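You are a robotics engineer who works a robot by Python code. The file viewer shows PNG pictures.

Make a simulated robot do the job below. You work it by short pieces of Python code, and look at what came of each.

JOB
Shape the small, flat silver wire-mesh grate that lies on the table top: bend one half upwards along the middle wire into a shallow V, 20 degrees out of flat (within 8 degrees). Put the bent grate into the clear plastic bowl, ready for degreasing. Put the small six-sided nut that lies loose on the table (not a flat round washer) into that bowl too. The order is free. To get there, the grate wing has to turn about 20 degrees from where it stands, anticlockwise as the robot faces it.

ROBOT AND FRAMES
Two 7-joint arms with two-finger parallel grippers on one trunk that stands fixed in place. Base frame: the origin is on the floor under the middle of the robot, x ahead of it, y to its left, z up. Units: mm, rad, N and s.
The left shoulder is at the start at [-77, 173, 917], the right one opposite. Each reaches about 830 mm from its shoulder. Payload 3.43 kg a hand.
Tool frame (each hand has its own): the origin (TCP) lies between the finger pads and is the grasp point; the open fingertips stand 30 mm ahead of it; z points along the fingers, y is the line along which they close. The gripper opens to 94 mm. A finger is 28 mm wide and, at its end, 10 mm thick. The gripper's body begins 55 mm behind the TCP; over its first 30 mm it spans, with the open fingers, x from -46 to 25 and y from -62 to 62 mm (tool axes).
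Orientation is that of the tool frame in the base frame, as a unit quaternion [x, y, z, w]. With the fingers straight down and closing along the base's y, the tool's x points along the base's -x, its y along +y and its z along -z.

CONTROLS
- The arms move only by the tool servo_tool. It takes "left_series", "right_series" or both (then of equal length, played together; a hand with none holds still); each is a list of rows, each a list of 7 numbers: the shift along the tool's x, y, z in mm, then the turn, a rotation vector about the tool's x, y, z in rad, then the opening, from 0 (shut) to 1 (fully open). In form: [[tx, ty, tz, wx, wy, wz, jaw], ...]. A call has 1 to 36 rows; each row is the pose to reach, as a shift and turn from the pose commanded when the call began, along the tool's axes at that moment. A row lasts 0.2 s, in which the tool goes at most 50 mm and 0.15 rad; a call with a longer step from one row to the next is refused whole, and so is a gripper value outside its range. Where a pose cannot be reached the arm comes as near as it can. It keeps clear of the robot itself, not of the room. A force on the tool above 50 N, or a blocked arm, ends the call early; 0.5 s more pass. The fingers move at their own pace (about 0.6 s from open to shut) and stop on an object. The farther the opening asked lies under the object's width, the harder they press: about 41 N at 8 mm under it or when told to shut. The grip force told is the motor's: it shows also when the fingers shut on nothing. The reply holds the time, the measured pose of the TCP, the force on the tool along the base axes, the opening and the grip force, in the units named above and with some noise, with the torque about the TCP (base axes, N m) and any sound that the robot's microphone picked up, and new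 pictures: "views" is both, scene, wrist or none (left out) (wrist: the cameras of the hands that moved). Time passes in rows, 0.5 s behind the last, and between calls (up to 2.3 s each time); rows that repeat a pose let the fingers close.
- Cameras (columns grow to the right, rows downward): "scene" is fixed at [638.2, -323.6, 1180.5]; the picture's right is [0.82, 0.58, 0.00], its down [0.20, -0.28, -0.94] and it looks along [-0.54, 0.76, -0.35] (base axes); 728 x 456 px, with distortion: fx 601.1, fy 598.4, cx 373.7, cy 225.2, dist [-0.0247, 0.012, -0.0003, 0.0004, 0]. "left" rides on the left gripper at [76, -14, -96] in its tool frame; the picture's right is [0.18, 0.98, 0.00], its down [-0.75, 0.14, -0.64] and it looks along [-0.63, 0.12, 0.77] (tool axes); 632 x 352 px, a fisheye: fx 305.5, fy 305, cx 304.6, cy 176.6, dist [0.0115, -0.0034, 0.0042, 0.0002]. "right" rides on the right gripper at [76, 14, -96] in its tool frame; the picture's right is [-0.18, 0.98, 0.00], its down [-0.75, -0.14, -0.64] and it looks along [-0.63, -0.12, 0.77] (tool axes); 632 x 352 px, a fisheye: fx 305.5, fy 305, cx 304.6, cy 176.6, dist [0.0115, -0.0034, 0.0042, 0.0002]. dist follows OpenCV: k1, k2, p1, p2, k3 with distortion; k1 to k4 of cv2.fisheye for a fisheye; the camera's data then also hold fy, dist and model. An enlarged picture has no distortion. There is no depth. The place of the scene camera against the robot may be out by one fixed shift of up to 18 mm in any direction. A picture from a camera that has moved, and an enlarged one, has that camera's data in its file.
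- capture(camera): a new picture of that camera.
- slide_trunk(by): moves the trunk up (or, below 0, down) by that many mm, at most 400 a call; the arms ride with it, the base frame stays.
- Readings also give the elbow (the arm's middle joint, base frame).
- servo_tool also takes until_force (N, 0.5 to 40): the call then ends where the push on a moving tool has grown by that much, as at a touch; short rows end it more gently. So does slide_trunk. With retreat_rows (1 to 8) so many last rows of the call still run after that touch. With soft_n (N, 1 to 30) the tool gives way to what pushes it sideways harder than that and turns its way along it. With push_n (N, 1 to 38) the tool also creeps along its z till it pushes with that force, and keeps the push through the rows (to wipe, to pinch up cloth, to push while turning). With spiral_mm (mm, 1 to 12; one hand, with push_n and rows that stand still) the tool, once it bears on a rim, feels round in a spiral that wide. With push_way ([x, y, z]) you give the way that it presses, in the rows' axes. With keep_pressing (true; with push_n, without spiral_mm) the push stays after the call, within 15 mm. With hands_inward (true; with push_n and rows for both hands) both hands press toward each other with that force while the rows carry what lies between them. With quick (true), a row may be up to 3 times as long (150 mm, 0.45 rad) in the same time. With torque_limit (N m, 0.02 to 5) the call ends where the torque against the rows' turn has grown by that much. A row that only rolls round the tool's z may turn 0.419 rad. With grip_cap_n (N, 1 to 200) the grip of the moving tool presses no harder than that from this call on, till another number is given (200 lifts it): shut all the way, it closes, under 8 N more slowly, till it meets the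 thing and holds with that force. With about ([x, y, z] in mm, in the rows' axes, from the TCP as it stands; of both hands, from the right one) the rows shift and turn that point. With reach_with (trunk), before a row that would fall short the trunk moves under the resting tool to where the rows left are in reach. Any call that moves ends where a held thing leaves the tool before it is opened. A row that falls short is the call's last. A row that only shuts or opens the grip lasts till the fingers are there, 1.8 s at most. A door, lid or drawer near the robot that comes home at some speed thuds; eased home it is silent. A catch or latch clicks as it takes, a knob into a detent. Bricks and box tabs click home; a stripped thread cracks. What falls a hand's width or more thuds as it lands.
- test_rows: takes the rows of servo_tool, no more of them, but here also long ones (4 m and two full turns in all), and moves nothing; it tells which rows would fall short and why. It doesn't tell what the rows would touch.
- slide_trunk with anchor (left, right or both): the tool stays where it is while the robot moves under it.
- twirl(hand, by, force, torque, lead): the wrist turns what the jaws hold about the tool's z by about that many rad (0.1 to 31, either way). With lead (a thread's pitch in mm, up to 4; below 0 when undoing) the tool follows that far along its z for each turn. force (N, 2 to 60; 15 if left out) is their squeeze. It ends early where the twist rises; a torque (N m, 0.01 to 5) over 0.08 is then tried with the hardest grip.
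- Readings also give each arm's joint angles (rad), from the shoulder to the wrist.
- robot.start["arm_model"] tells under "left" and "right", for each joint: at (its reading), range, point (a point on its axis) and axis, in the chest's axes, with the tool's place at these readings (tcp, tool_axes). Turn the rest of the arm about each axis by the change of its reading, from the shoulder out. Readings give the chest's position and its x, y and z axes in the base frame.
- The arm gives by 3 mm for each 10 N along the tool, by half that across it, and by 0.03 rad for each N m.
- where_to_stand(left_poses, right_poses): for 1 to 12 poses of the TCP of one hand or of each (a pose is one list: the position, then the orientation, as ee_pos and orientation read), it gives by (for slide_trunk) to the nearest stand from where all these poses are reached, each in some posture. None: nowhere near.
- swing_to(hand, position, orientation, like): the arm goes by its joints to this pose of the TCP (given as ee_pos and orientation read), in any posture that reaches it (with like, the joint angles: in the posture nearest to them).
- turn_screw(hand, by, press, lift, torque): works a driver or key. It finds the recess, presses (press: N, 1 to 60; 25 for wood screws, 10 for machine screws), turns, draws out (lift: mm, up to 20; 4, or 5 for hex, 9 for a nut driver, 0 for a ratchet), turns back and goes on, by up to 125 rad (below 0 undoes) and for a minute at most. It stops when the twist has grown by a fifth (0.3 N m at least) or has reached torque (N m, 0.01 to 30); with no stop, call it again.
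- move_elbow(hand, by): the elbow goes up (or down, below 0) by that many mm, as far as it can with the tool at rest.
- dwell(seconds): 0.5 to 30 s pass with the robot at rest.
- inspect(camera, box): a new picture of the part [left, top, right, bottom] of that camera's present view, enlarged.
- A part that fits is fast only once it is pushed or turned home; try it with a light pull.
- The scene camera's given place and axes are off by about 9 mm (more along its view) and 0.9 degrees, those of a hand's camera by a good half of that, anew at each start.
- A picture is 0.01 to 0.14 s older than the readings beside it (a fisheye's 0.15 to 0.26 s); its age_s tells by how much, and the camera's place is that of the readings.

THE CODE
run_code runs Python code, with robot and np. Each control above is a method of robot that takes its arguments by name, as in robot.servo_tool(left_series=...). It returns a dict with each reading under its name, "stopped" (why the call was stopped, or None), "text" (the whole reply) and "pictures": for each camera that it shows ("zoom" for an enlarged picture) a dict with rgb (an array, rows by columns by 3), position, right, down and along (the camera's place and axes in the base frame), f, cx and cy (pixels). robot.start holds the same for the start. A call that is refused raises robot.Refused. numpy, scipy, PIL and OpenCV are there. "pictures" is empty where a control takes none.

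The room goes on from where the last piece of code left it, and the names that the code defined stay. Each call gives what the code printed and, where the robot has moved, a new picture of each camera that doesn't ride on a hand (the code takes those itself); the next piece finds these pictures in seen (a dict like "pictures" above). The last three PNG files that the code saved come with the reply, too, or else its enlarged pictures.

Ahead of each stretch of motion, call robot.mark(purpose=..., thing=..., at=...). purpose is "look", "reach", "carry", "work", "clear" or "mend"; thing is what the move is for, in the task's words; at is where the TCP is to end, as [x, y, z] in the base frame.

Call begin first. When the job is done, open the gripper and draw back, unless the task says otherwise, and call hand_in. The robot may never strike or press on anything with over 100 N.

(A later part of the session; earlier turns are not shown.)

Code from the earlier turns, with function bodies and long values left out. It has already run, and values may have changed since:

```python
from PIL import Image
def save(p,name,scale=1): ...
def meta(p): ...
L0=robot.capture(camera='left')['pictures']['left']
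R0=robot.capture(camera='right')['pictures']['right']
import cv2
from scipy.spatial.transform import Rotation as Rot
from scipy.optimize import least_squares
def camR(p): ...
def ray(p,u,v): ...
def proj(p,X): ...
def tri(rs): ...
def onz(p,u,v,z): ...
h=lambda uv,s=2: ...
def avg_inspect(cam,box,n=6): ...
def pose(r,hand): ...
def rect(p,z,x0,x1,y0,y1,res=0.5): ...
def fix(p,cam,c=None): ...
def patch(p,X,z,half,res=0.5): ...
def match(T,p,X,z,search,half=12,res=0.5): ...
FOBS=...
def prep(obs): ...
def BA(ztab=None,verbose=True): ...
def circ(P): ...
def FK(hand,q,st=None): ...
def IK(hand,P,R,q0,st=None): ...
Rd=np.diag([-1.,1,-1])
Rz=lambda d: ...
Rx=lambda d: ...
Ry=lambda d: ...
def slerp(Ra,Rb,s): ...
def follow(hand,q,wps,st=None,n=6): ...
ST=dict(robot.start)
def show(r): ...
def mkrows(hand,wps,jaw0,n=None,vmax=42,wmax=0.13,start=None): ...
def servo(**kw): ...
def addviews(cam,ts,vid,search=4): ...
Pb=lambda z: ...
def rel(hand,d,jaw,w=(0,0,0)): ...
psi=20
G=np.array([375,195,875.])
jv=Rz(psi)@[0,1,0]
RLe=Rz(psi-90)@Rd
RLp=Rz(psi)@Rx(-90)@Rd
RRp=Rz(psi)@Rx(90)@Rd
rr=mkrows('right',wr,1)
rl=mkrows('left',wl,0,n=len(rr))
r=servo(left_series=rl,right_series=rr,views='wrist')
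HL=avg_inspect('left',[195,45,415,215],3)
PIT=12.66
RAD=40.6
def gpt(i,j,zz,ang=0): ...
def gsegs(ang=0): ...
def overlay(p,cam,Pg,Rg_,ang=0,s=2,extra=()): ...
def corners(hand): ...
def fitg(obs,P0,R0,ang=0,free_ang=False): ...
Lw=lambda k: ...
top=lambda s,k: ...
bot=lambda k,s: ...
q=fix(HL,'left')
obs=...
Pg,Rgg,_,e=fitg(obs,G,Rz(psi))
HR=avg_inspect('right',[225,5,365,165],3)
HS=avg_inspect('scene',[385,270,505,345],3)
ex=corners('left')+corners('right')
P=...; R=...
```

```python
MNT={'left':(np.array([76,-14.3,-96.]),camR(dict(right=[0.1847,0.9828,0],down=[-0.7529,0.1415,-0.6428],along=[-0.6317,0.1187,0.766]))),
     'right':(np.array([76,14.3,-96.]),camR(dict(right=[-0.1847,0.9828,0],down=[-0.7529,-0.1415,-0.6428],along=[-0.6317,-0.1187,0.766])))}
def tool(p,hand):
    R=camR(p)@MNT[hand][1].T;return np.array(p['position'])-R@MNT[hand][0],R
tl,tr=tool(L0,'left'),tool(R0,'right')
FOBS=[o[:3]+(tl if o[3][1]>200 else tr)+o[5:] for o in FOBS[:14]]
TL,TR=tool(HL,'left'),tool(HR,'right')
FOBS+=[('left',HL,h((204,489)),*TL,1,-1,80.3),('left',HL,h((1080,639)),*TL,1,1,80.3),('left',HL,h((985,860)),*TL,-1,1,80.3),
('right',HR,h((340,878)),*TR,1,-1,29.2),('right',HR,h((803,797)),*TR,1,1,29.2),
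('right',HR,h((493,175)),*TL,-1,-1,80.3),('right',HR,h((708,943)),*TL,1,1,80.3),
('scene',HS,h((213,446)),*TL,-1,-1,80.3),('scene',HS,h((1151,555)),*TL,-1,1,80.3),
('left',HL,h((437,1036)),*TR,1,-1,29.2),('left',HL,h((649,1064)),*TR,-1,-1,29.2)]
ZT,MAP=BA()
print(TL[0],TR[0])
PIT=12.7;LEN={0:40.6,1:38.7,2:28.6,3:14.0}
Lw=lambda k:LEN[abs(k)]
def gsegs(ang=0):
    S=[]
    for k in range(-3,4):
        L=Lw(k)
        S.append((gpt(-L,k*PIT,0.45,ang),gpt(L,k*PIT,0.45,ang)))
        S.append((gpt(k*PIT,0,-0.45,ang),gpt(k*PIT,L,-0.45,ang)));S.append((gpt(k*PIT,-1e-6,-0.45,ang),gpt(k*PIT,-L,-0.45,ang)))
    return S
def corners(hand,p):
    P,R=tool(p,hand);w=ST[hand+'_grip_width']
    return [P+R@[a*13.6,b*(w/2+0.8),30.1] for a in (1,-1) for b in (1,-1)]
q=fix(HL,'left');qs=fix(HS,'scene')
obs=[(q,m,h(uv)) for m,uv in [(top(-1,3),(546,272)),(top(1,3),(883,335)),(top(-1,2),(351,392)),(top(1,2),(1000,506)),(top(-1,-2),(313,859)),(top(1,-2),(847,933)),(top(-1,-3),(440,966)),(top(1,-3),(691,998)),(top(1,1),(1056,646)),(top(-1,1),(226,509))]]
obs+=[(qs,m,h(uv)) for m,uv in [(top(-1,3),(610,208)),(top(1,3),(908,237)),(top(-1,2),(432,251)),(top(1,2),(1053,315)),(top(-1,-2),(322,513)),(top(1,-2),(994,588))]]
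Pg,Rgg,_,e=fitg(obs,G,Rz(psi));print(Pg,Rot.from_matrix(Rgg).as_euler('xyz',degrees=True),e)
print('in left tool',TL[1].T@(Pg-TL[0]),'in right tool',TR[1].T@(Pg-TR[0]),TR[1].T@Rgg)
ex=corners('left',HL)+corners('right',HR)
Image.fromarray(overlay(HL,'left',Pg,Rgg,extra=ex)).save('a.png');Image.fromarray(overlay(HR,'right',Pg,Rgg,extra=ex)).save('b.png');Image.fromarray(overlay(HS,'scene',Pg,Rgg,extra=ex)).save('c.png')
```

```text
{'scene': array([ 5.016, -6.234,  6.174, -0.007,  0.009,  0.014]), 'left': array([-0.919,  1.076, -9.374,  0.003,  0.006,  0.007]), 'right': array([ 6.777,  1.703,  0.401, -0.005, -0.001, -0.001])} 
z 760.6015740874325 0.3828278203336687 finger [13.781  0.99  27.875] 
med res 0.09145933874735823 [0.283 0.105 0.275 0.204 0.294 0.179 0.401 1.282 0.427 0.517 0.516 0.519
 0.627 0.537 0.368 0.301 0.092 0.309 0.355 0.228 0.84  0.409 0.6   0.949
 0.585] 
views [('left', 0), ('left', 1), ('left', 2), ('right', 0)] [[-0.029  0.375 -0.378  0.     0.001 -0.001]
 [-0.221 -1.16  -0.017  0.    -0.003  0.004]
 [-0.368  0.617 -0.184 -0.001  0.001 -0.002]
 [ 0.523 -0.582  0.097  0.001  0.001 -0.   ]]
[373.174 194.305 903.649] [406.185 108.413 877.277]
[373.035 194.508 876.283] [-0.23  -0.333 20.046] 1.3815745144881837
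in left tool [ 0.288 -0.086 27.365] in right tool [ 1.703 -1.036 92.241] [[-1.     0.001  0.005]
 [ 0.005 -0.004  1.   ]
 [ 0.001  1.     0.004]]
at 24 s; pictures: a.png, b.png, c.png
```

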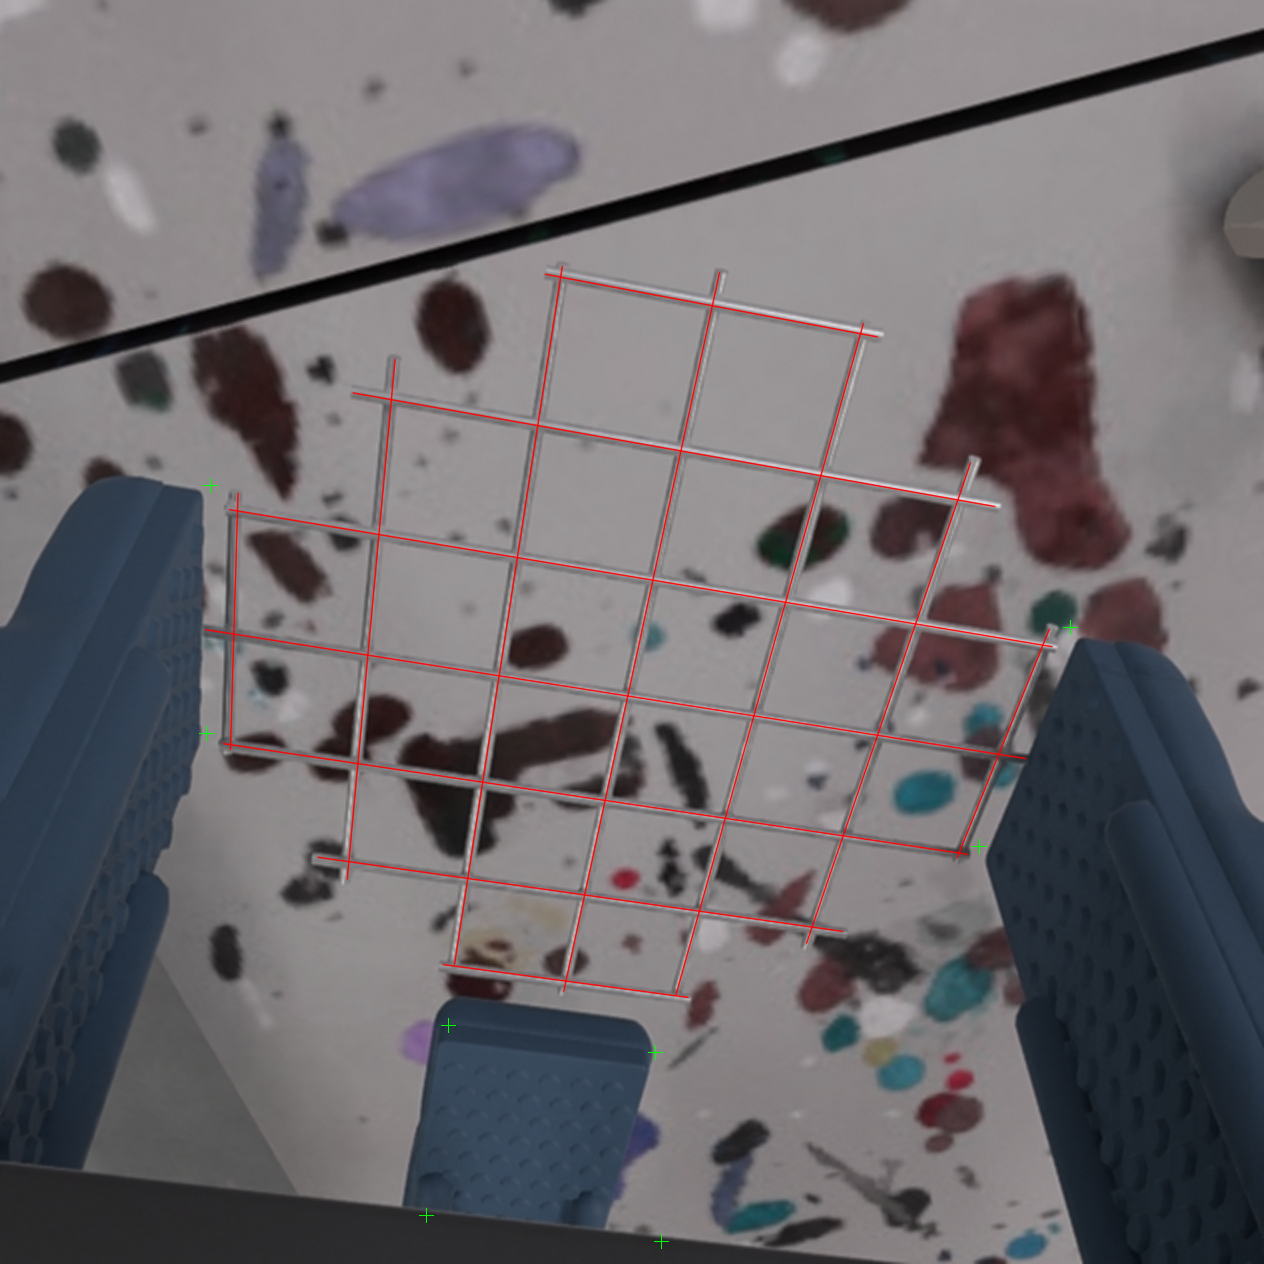

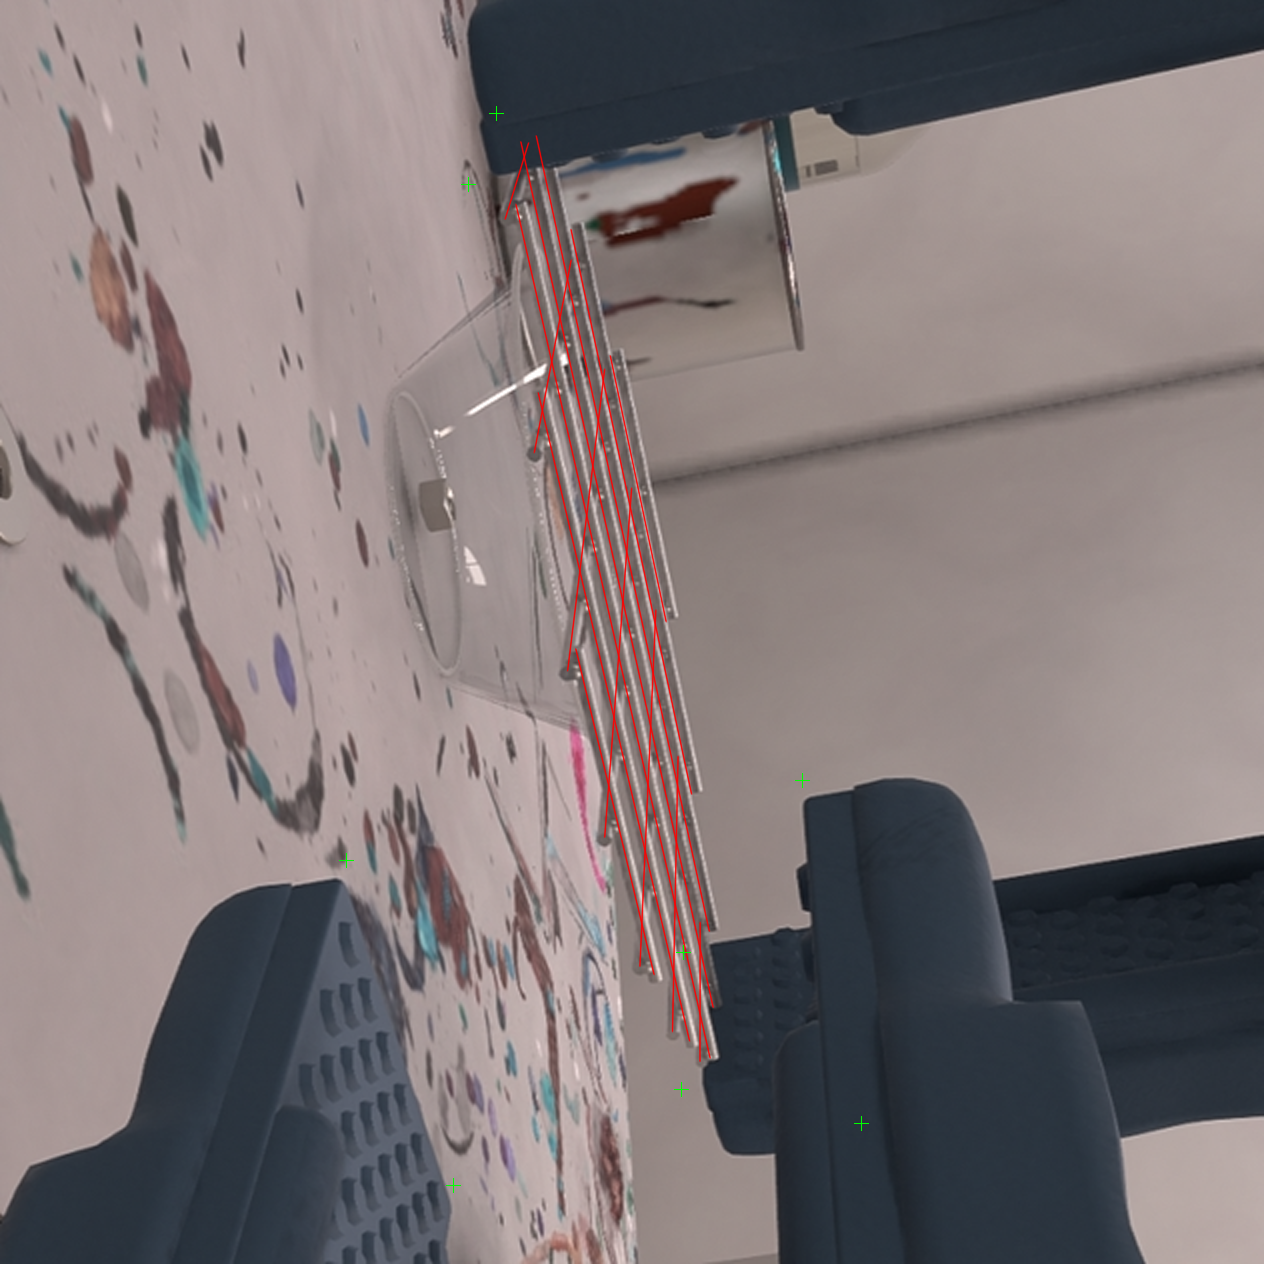

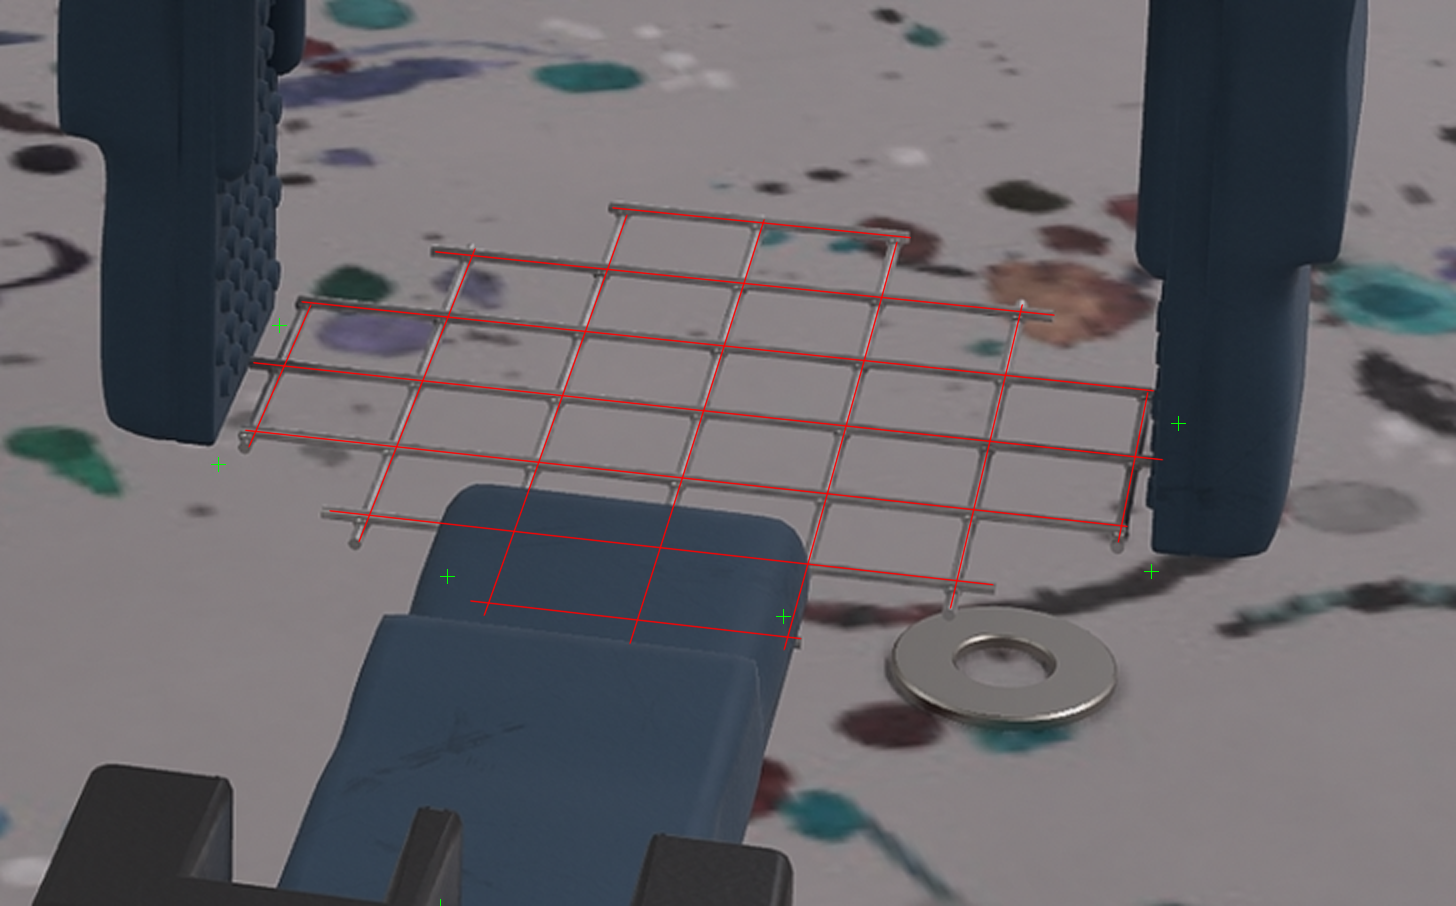

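```python
def corners(hand,p):
    P,R=tool(p,hand);w=ST[hand+'_grip_width']
    return [P+R@[a*13.8,b*(w/2+1),27.9] for a in (1,-1) for b in (1,-1)]
for d in (33,35,38):
    a=mkrows('right',[(Pg-d*jv,RRp,0.02)],0.3,n=6)
    b=mkrows('left',[(Pg+75*jv+[0,0,70],slerp(RLe,RLp,.5),.5),(Pg+92*jv,RLp,.3),(Pg+d*jv,RLp,0.02)],0.9,n=20)
    a=a+[a[-1]]*14
    for ang in (10,20,30,35):
        a+=mkrows('right',[(Pg-d*(Rz(psi)@Rx(-ang)@[0,1,0]),Rz(psi)@Rx(90-ang)@Rd,0.02)],0,n=1);b+=[b[-1]]
    print(d,robot.test_rows(left_series=b,right_series=a)['text'])
```

```text
33 every row is in reach
35 every row is in reach
38 every row is in reach
at 24 s; pictures: scene
```

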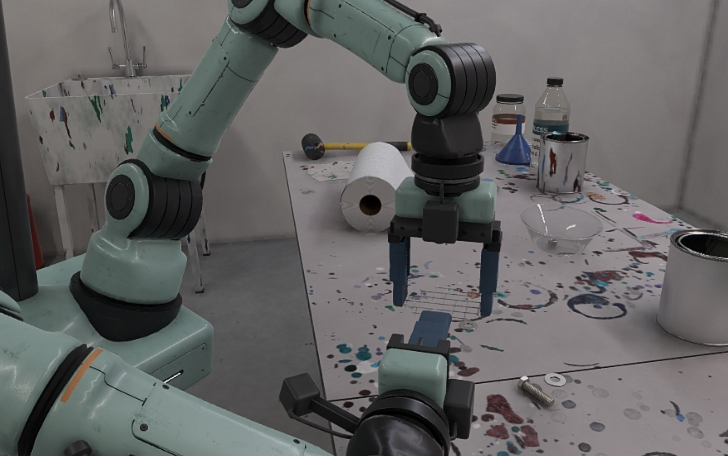

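```python
robot.mark(purpose='reach',thing='grate wing (right half of the wire-mesh grate)',at=(Pg-34.5*jv).tolist())
rows=[[1.7*min(1,s*2),-0.7*min(1,s*2),57.7*s,0,0,0,0.3-0.14*s] for s in (0.15,0.42,0.7,0.9,1)]
r=servo(right_series=rows)
HL=avg_inspect('left',[195,45,415,215],2);HR=avg_inspect('right',[235,10,375,200],3)
TL,TR=tool(HL,'left'),tool(HR,'right')
Pg=TL[0]+TL[1]@[0.288,-0.086,27.365]
print('in right tool',TR[1].T@(Pg-TR[0]),TR[1].T@Rgg)
ex=corners('left',HL)+corners('right',HR)
Image.fromarray(overlay(HL,'left',Pg,Rgg,extra=ex)).save('a.png');Image.fromarray(overlay(HR,'right',Pg,Rgg,extra=ex)).save('b.png')
```

```text
t: 25.4
left_ee_pos: [374.0, 195.1, 904.1]
left_orientation: [0.572, 0.821, 0.0, 0.001]
left_force: [0.0, 0.0, 1.2]
left_moment: [0.04, -0.03, 0.02]
left_grip_width: 80.3
left_gripper_force: 8.5
left_joint angles: [-0.061, 0.26, 0.145, 1.564, -0.438, 1.225, -0.923]
left_elbow: [90.3, 266.9, 1177.0]
right_ee_pos: [386.0, 163.7, 874.4]
right_orientation: [-0.122, 0.696, 0.697, -0.122]
right_force: [-0.3, -0.4, -0.3]
right_moment: [0.01, 0.01, -0.01]
right_grip_width: 15.8
right_gripper_force: 0.2
right_joint angles: [-0.044, 1.04, 0.456, 1.19, 0.853, 1.223, -0.532]
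right_elbow: [236.1, -194.0, 996.4]
right joints allow a turn about the tool's z of: [3.665, -3.316]
trunk travel left (down, up): [-194.0, 142.0]
chest position: [-107.2, 0.4, 921.2]
chest axes: [[0.9827, 0.0, -0.1851], [0.0, 1.0, 0.0], [0.1851, 0.0, 0.9827]]
in right tool [-0.915  0.644 33.188] [[-1.     0.001  0.003]
 [ 0.003 -0.005  1.   ]
 [ 0.001  1.     0.005]]
at 25 s; pictures: scene, a.png, b.png
```

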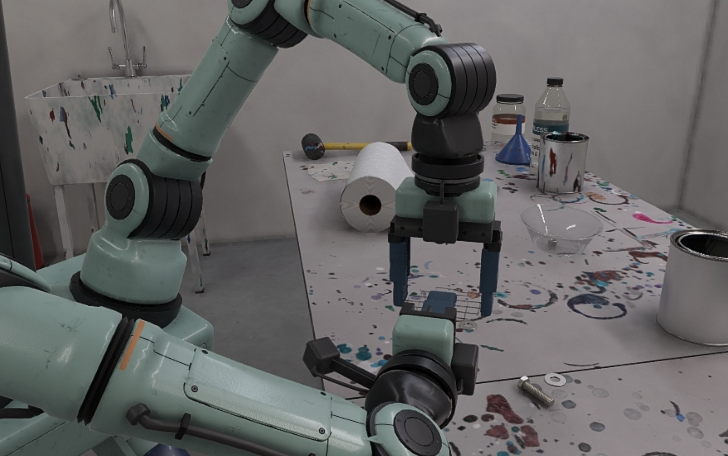

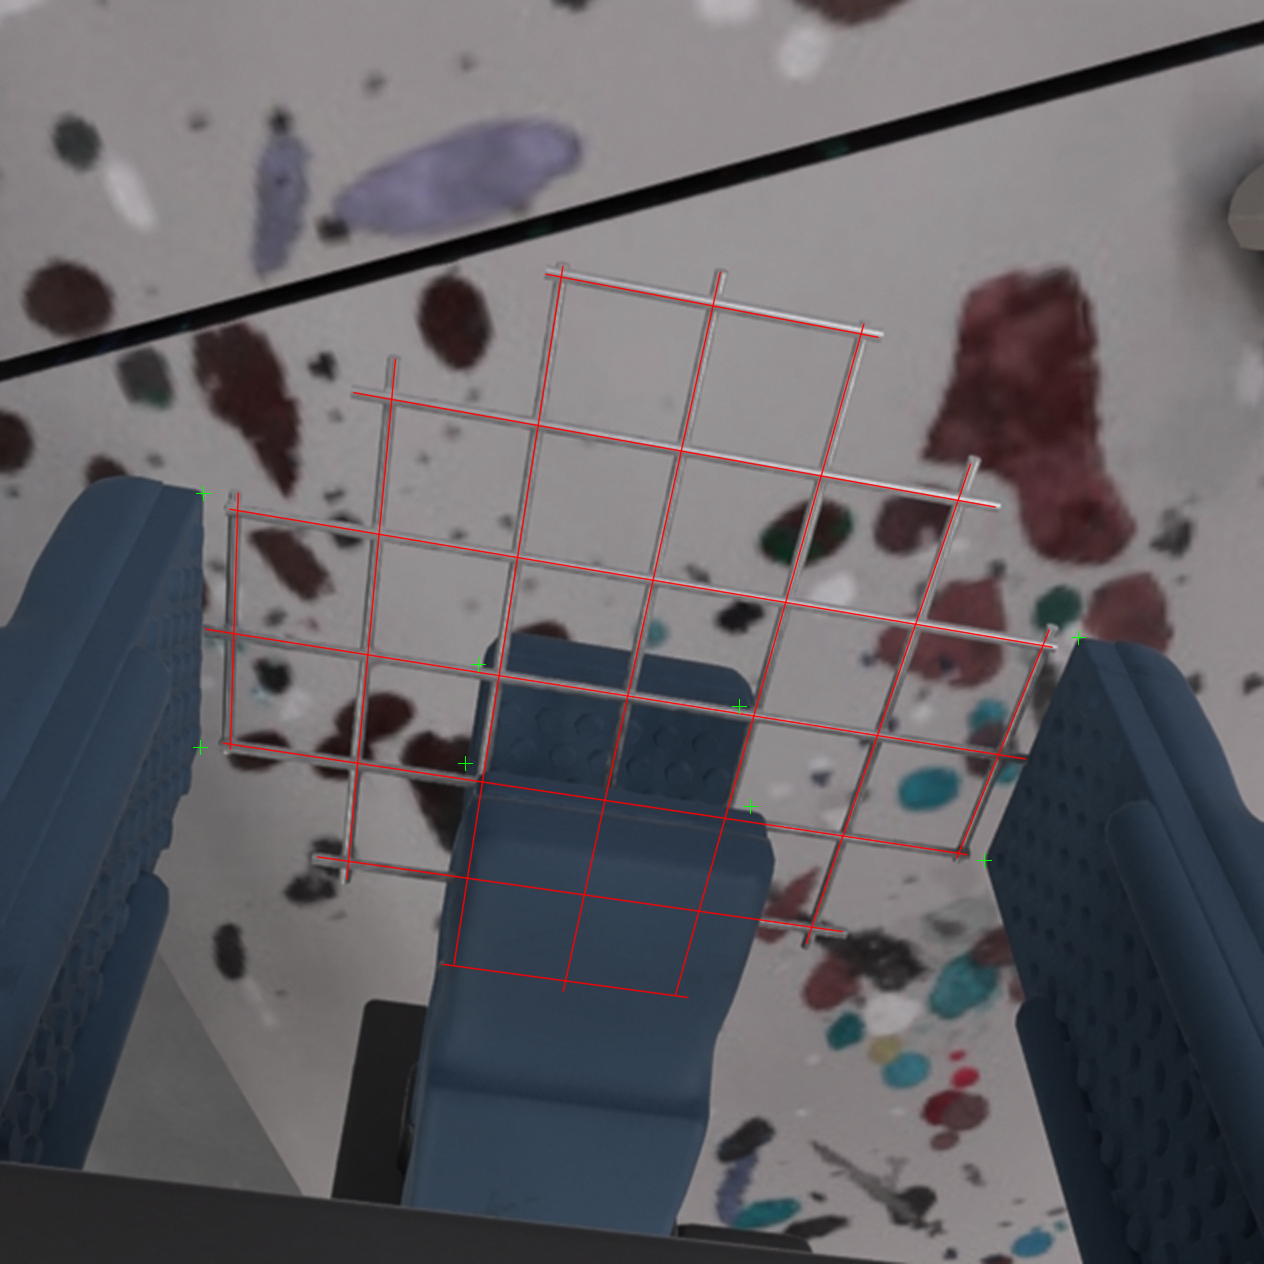

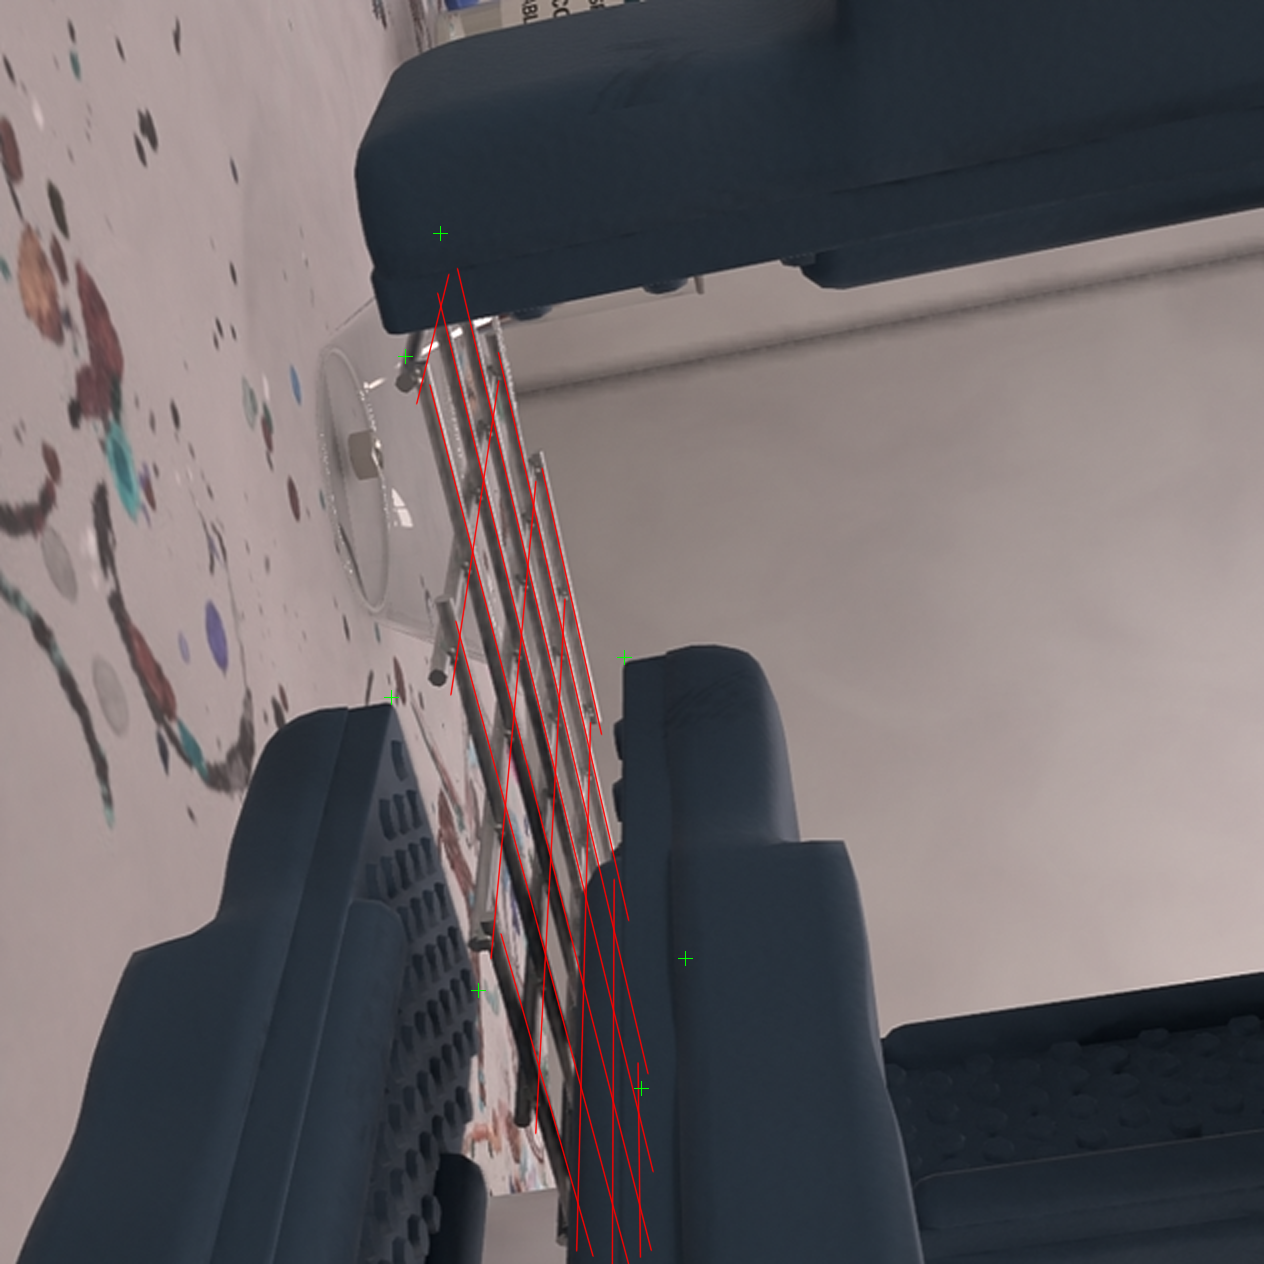

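```python
r=servo(right_series=[[0,0.3,0,0,0,0,0]],grip_cap_n=200)
HL=avg_inspect('left',[195,45,415,215],2);HR=avg_inspect('right',[235,10,375,200],3)
save(HL,'a.png',2);save(HR,'b.png',2)
```

```text
t: 25.9
left_ee_pos: [374.0, 195.1, 904.1]
left_orientation: [0.572, 0.821, -0.001, 0.001]
left_force: [-0.5, -0.2, -0.3]
left_moment: [0.0, 0.02, -0.02]
left_grip_width: 80.3
left_gripper_force: 8.5
left_joint angles: [-0.061, 0.26, 0.145, 1.564, -0.438, 1.225, -0.923]
left_elbow: [90.3, 266.9, 1177.0]
right_ee_pos: [385.9, 163.8, 874.5]
right_orientation: [-0.122, 0.696, 0.697, -0.122]
right_force: [0.6, -0.3, -0.1]
right_moment: [0.03, -0.04, 0.0]
right_grip_width: 5.5
right_gripper_force: 41.5
right_joint angles: [-0.044, 1.04, 0.456, 1.19, 0.853, 1.223, -0.532]
right_elbow: [236.1, -194.0, 996.4]
right joints allow a turn about the tool's z of: [3.665, -3.316]
trunk travel left (down, up): [-194.0, 142.0]
chest position: [-107.2, 0.4, 921.2]
chest axes: [[0.9827, 0.0, -0.1851], [0.0, 1.0, 0.0], [0.1851, 0.0, 0.9827]]
at 26 s; pictures: scene, a.png, b.png
```

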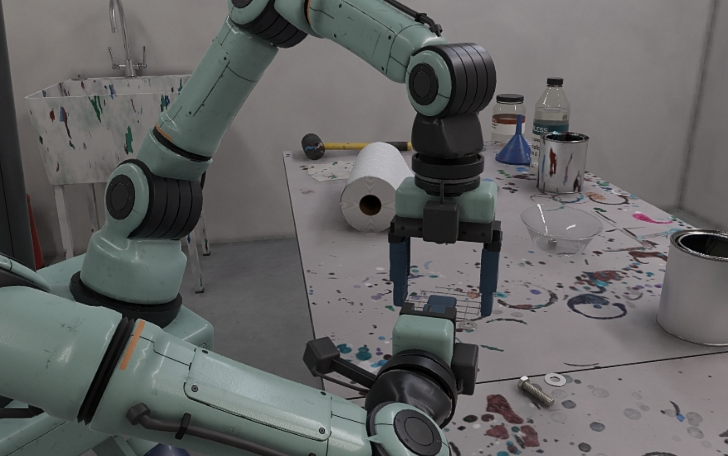

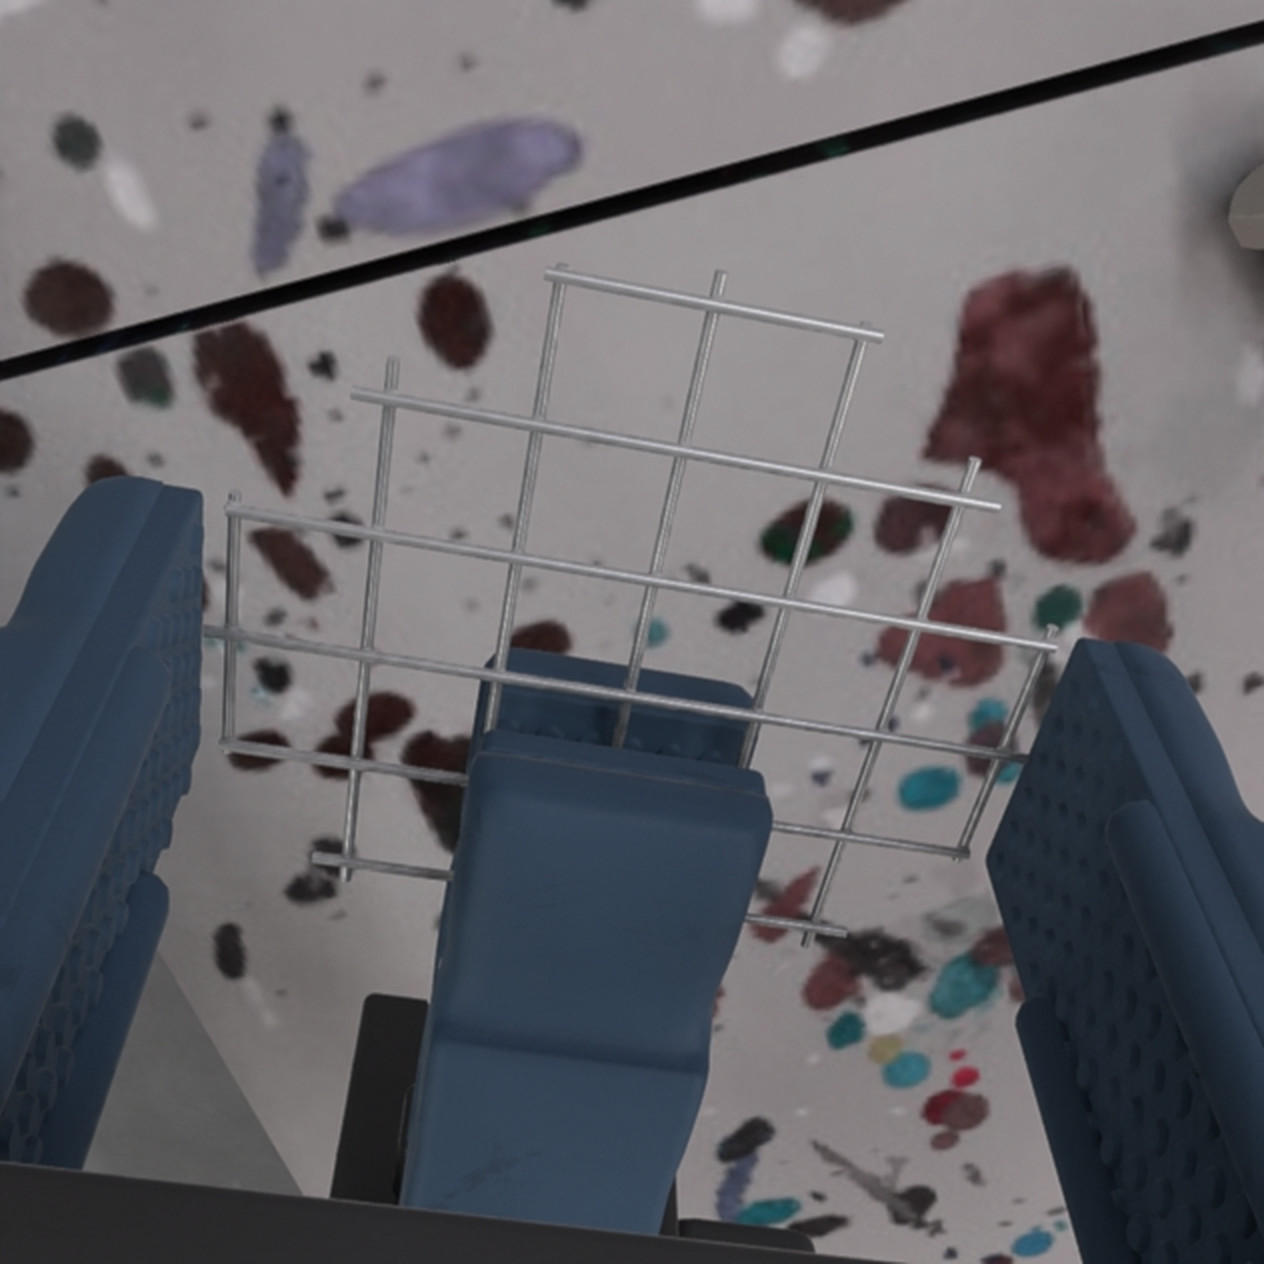

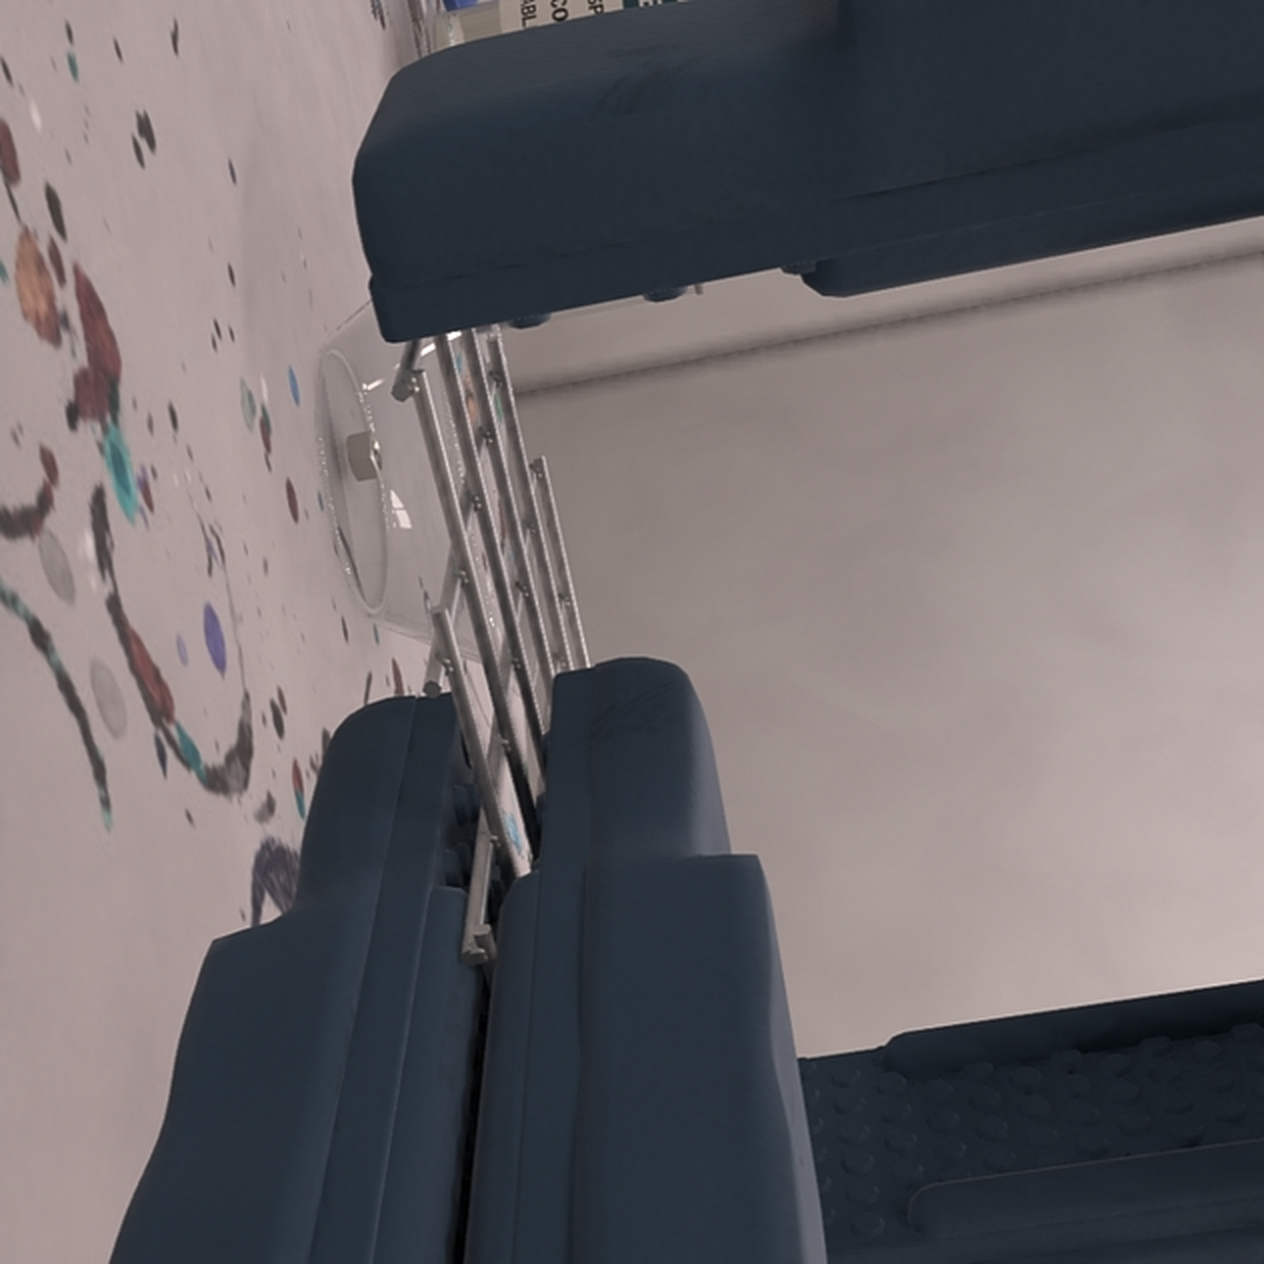

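```python
TR=tool(HR,'right');qr=fix(HR,'right')
for uv in [(470,1100),(484,1100),(452,1240),(468,1240)]:
    o,d=ray(qr,*h(uv));o=TR[1].T@(o-TR[0]);d=TR[1].T@d;print(uv,o+d*(11-o[0])/d[0])
P,R=pose(ST,'left')
wl=[(Pg+14*jv+[0,0,60],slerp(R,RLp,.06),0.98),(Pg+80*jv+[0,0,52],slerp(R,RLp,.62),.5),(Pg+92*jv,RLp,.28)]
rl=[[0,0,0,0,0,0,0.98]]+mkrows('left',wl,0.98)
def handpts(w):
    pts=[[x,s*(w/2+y),z] for x in (-14,0,14) for s in (-1,1) for y in (0,11) for z in (30,10,-10,-30,-55)]
    pts+=[[x,y,z] for x in (-46,25) for y in (-62,0,62) for z in (-55,-85)]
    return np.array(pts,float)
cl=[]
for row in rl:
    X=P+R@row[:3]+handpts(row[6]*94)@(R@Rot.from_rotvec(row[3:6]).as_matrix()).T-Pg
    cl.append(np.hypot(np.maximum(np.hypot(X[:,0],X[:,1])-41,0),X[:,2]).min())
print(np.round(cl),len(rl),robot.test_rows(left_series=rl)['text'])
save(avg_inspect('right',[270,120,330,190],3),'a.png',2)
```

```text
(470, 1100) [ 11.     -0.234 -18.136]
(484, 1100) [ 11.      0.586 -18.318]
(452, 1240) [ 11.     -0.394 -29.403]
(468, 1240) [ 11.      0.464 -29.566]
[ 5. 10. 27. 25. 23. 22. 22. 22. 22. 23. 24. 25. 25. 26. 25. 24. 23. 22.
 22. 23. 24. 25.] 22 every row is in reach
at 26 s; pictures: scene, a.png
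```

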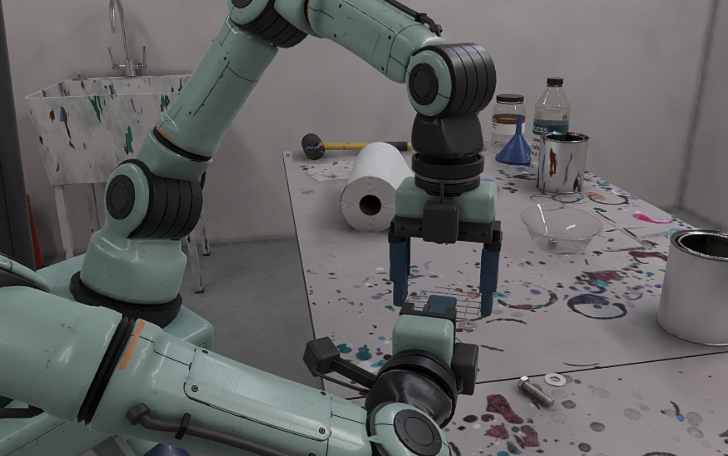

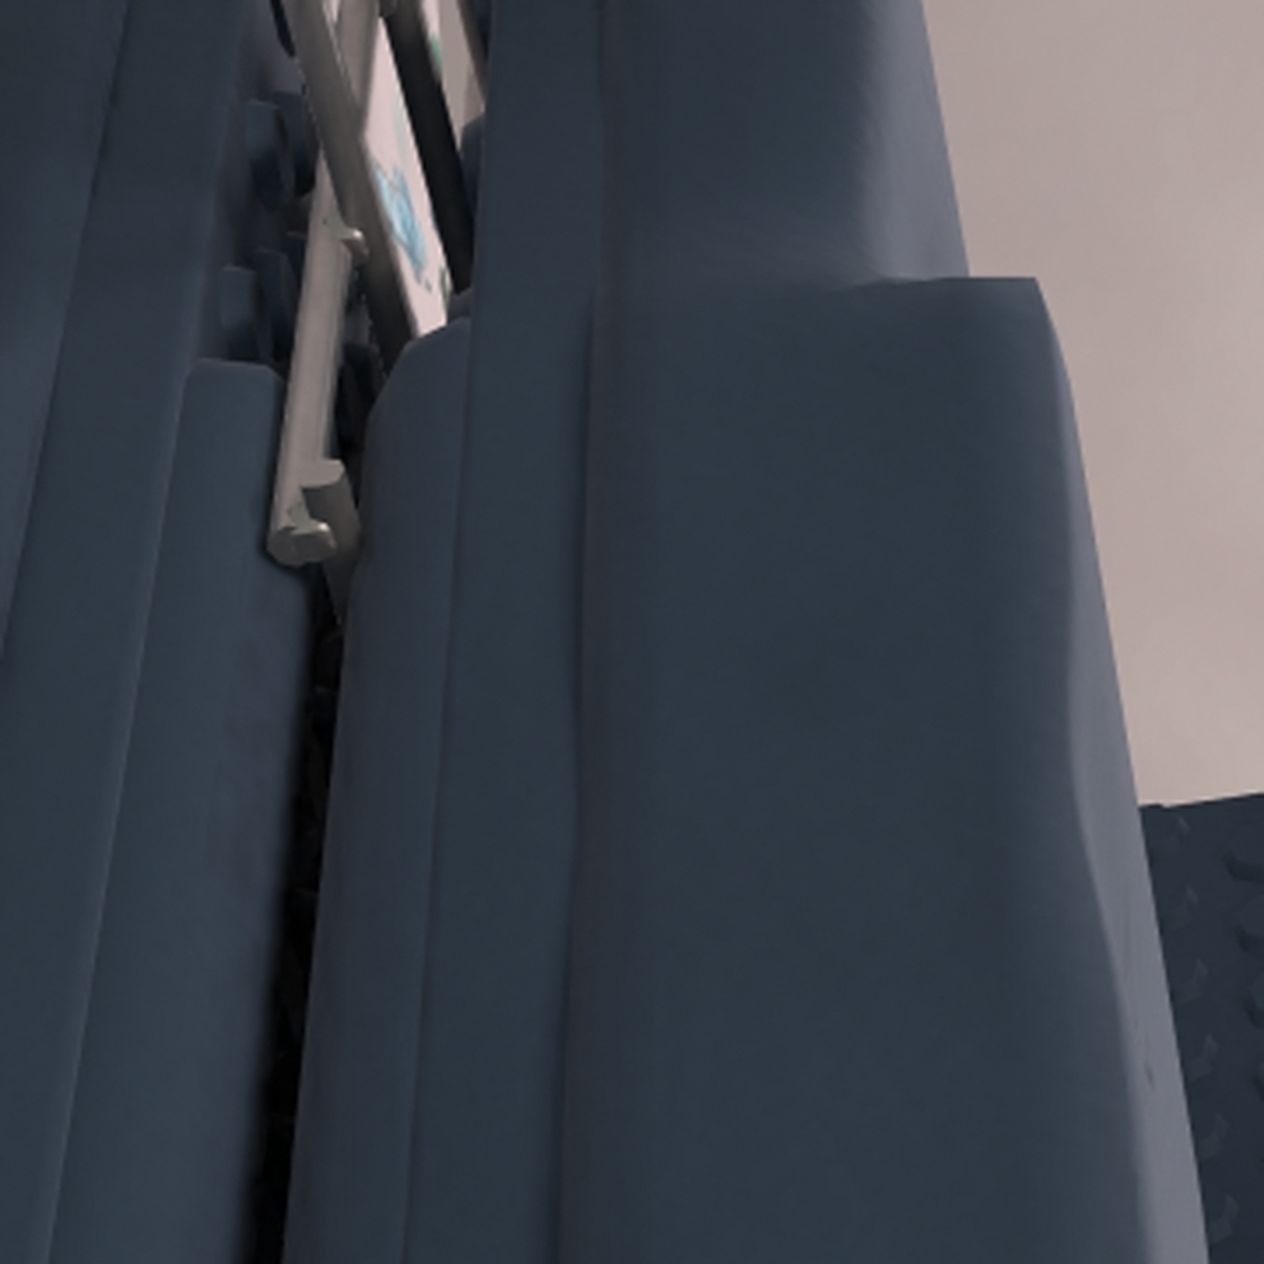

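```python
robot.mark(purpose='reach',thing='left half of the wire-mesh grate',at=(Pg+34.5*jv).tolist())
r=servo(left_series=rl,grip_cap_n=200,views='wrist');print(r['stopped'])
HL=avg_inspect('left',[245,5,385,165],3);HR=avg_inspect('right',[235,10,375,200],3)
TL,TR=tool(HL,'left'),tool(HR,'right')
gR=np.array([-0.4,0.1,33.8]);MR=np.array([[-1.,0,0],[0,0,1],[0,1,0]])
Pg=TR[0]+TR[1]@gR;Rgg=TR[1]@MR
print('in left tool',TL[1].T@(Pg-TL[0]),TL[1].T@Rgg)
ex=corners('left',HL)+corners('right',HR)
Image.fromarray(overlay(HL,'left',Pg,Rgg,extra=ex)).save('a.png');Image.fromarray(overlay(HR,'right',Pg,Rgg,extra=ex)).save('b.png')
```

```text
t: 31.1
left_ee_pos: [341.2, 281.2, 876.2]
left_orientation: [0.121, -0.695, 0.699, -0.122]
left_force: [0.0, -0.1, 0.1]
left_moment: [-0.05, -0.02, 0.01]
left_grip_width: 25.5
left_gripper_force: 0.0
left_joint angles: [0.686, 0.489, 0.031, 1.698, 1.168, 1.651, -0.965]
left_elbow: [101.0, 371.4, 1100.5]
right_ee_pos: [385.9, 163.8, 874.4]
right_orientation: [-0.122, 0.696, 0.697, -0.122]
right_force: [-0.3, -0.5, -1.0]
right_moment: [0.0, 0.02, -0.01]
right_grip_width: 5.5
right_gripper_force: 40.9
right_joint angles: [-0.044, 1.04, 0.456, 1.19, 0.853, 1.223, -0.532]
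right_elbow: [236.1, -194.0, 996.4]
left joints allow a turn about the tool's z of: [2.094, -4.014]
trunk travel left (down, up): [-194.0, 142.0]
chest position: [-107.2, 0.4, 921.2]
chest axes: [[0.9827, 0.0, -0.1851], [0.0, 1.0, 0.0], [0.1851, 0.0, 0.9827]]
None
in left tool [-0.361 -0.16  90.915] [[-1.     0.004  0.002]
 [-0.002 -0.005 -1.   ]
 [-0.004 -1.     0.005]]
at 31 s; pictures: scene, a.png, b.png
```

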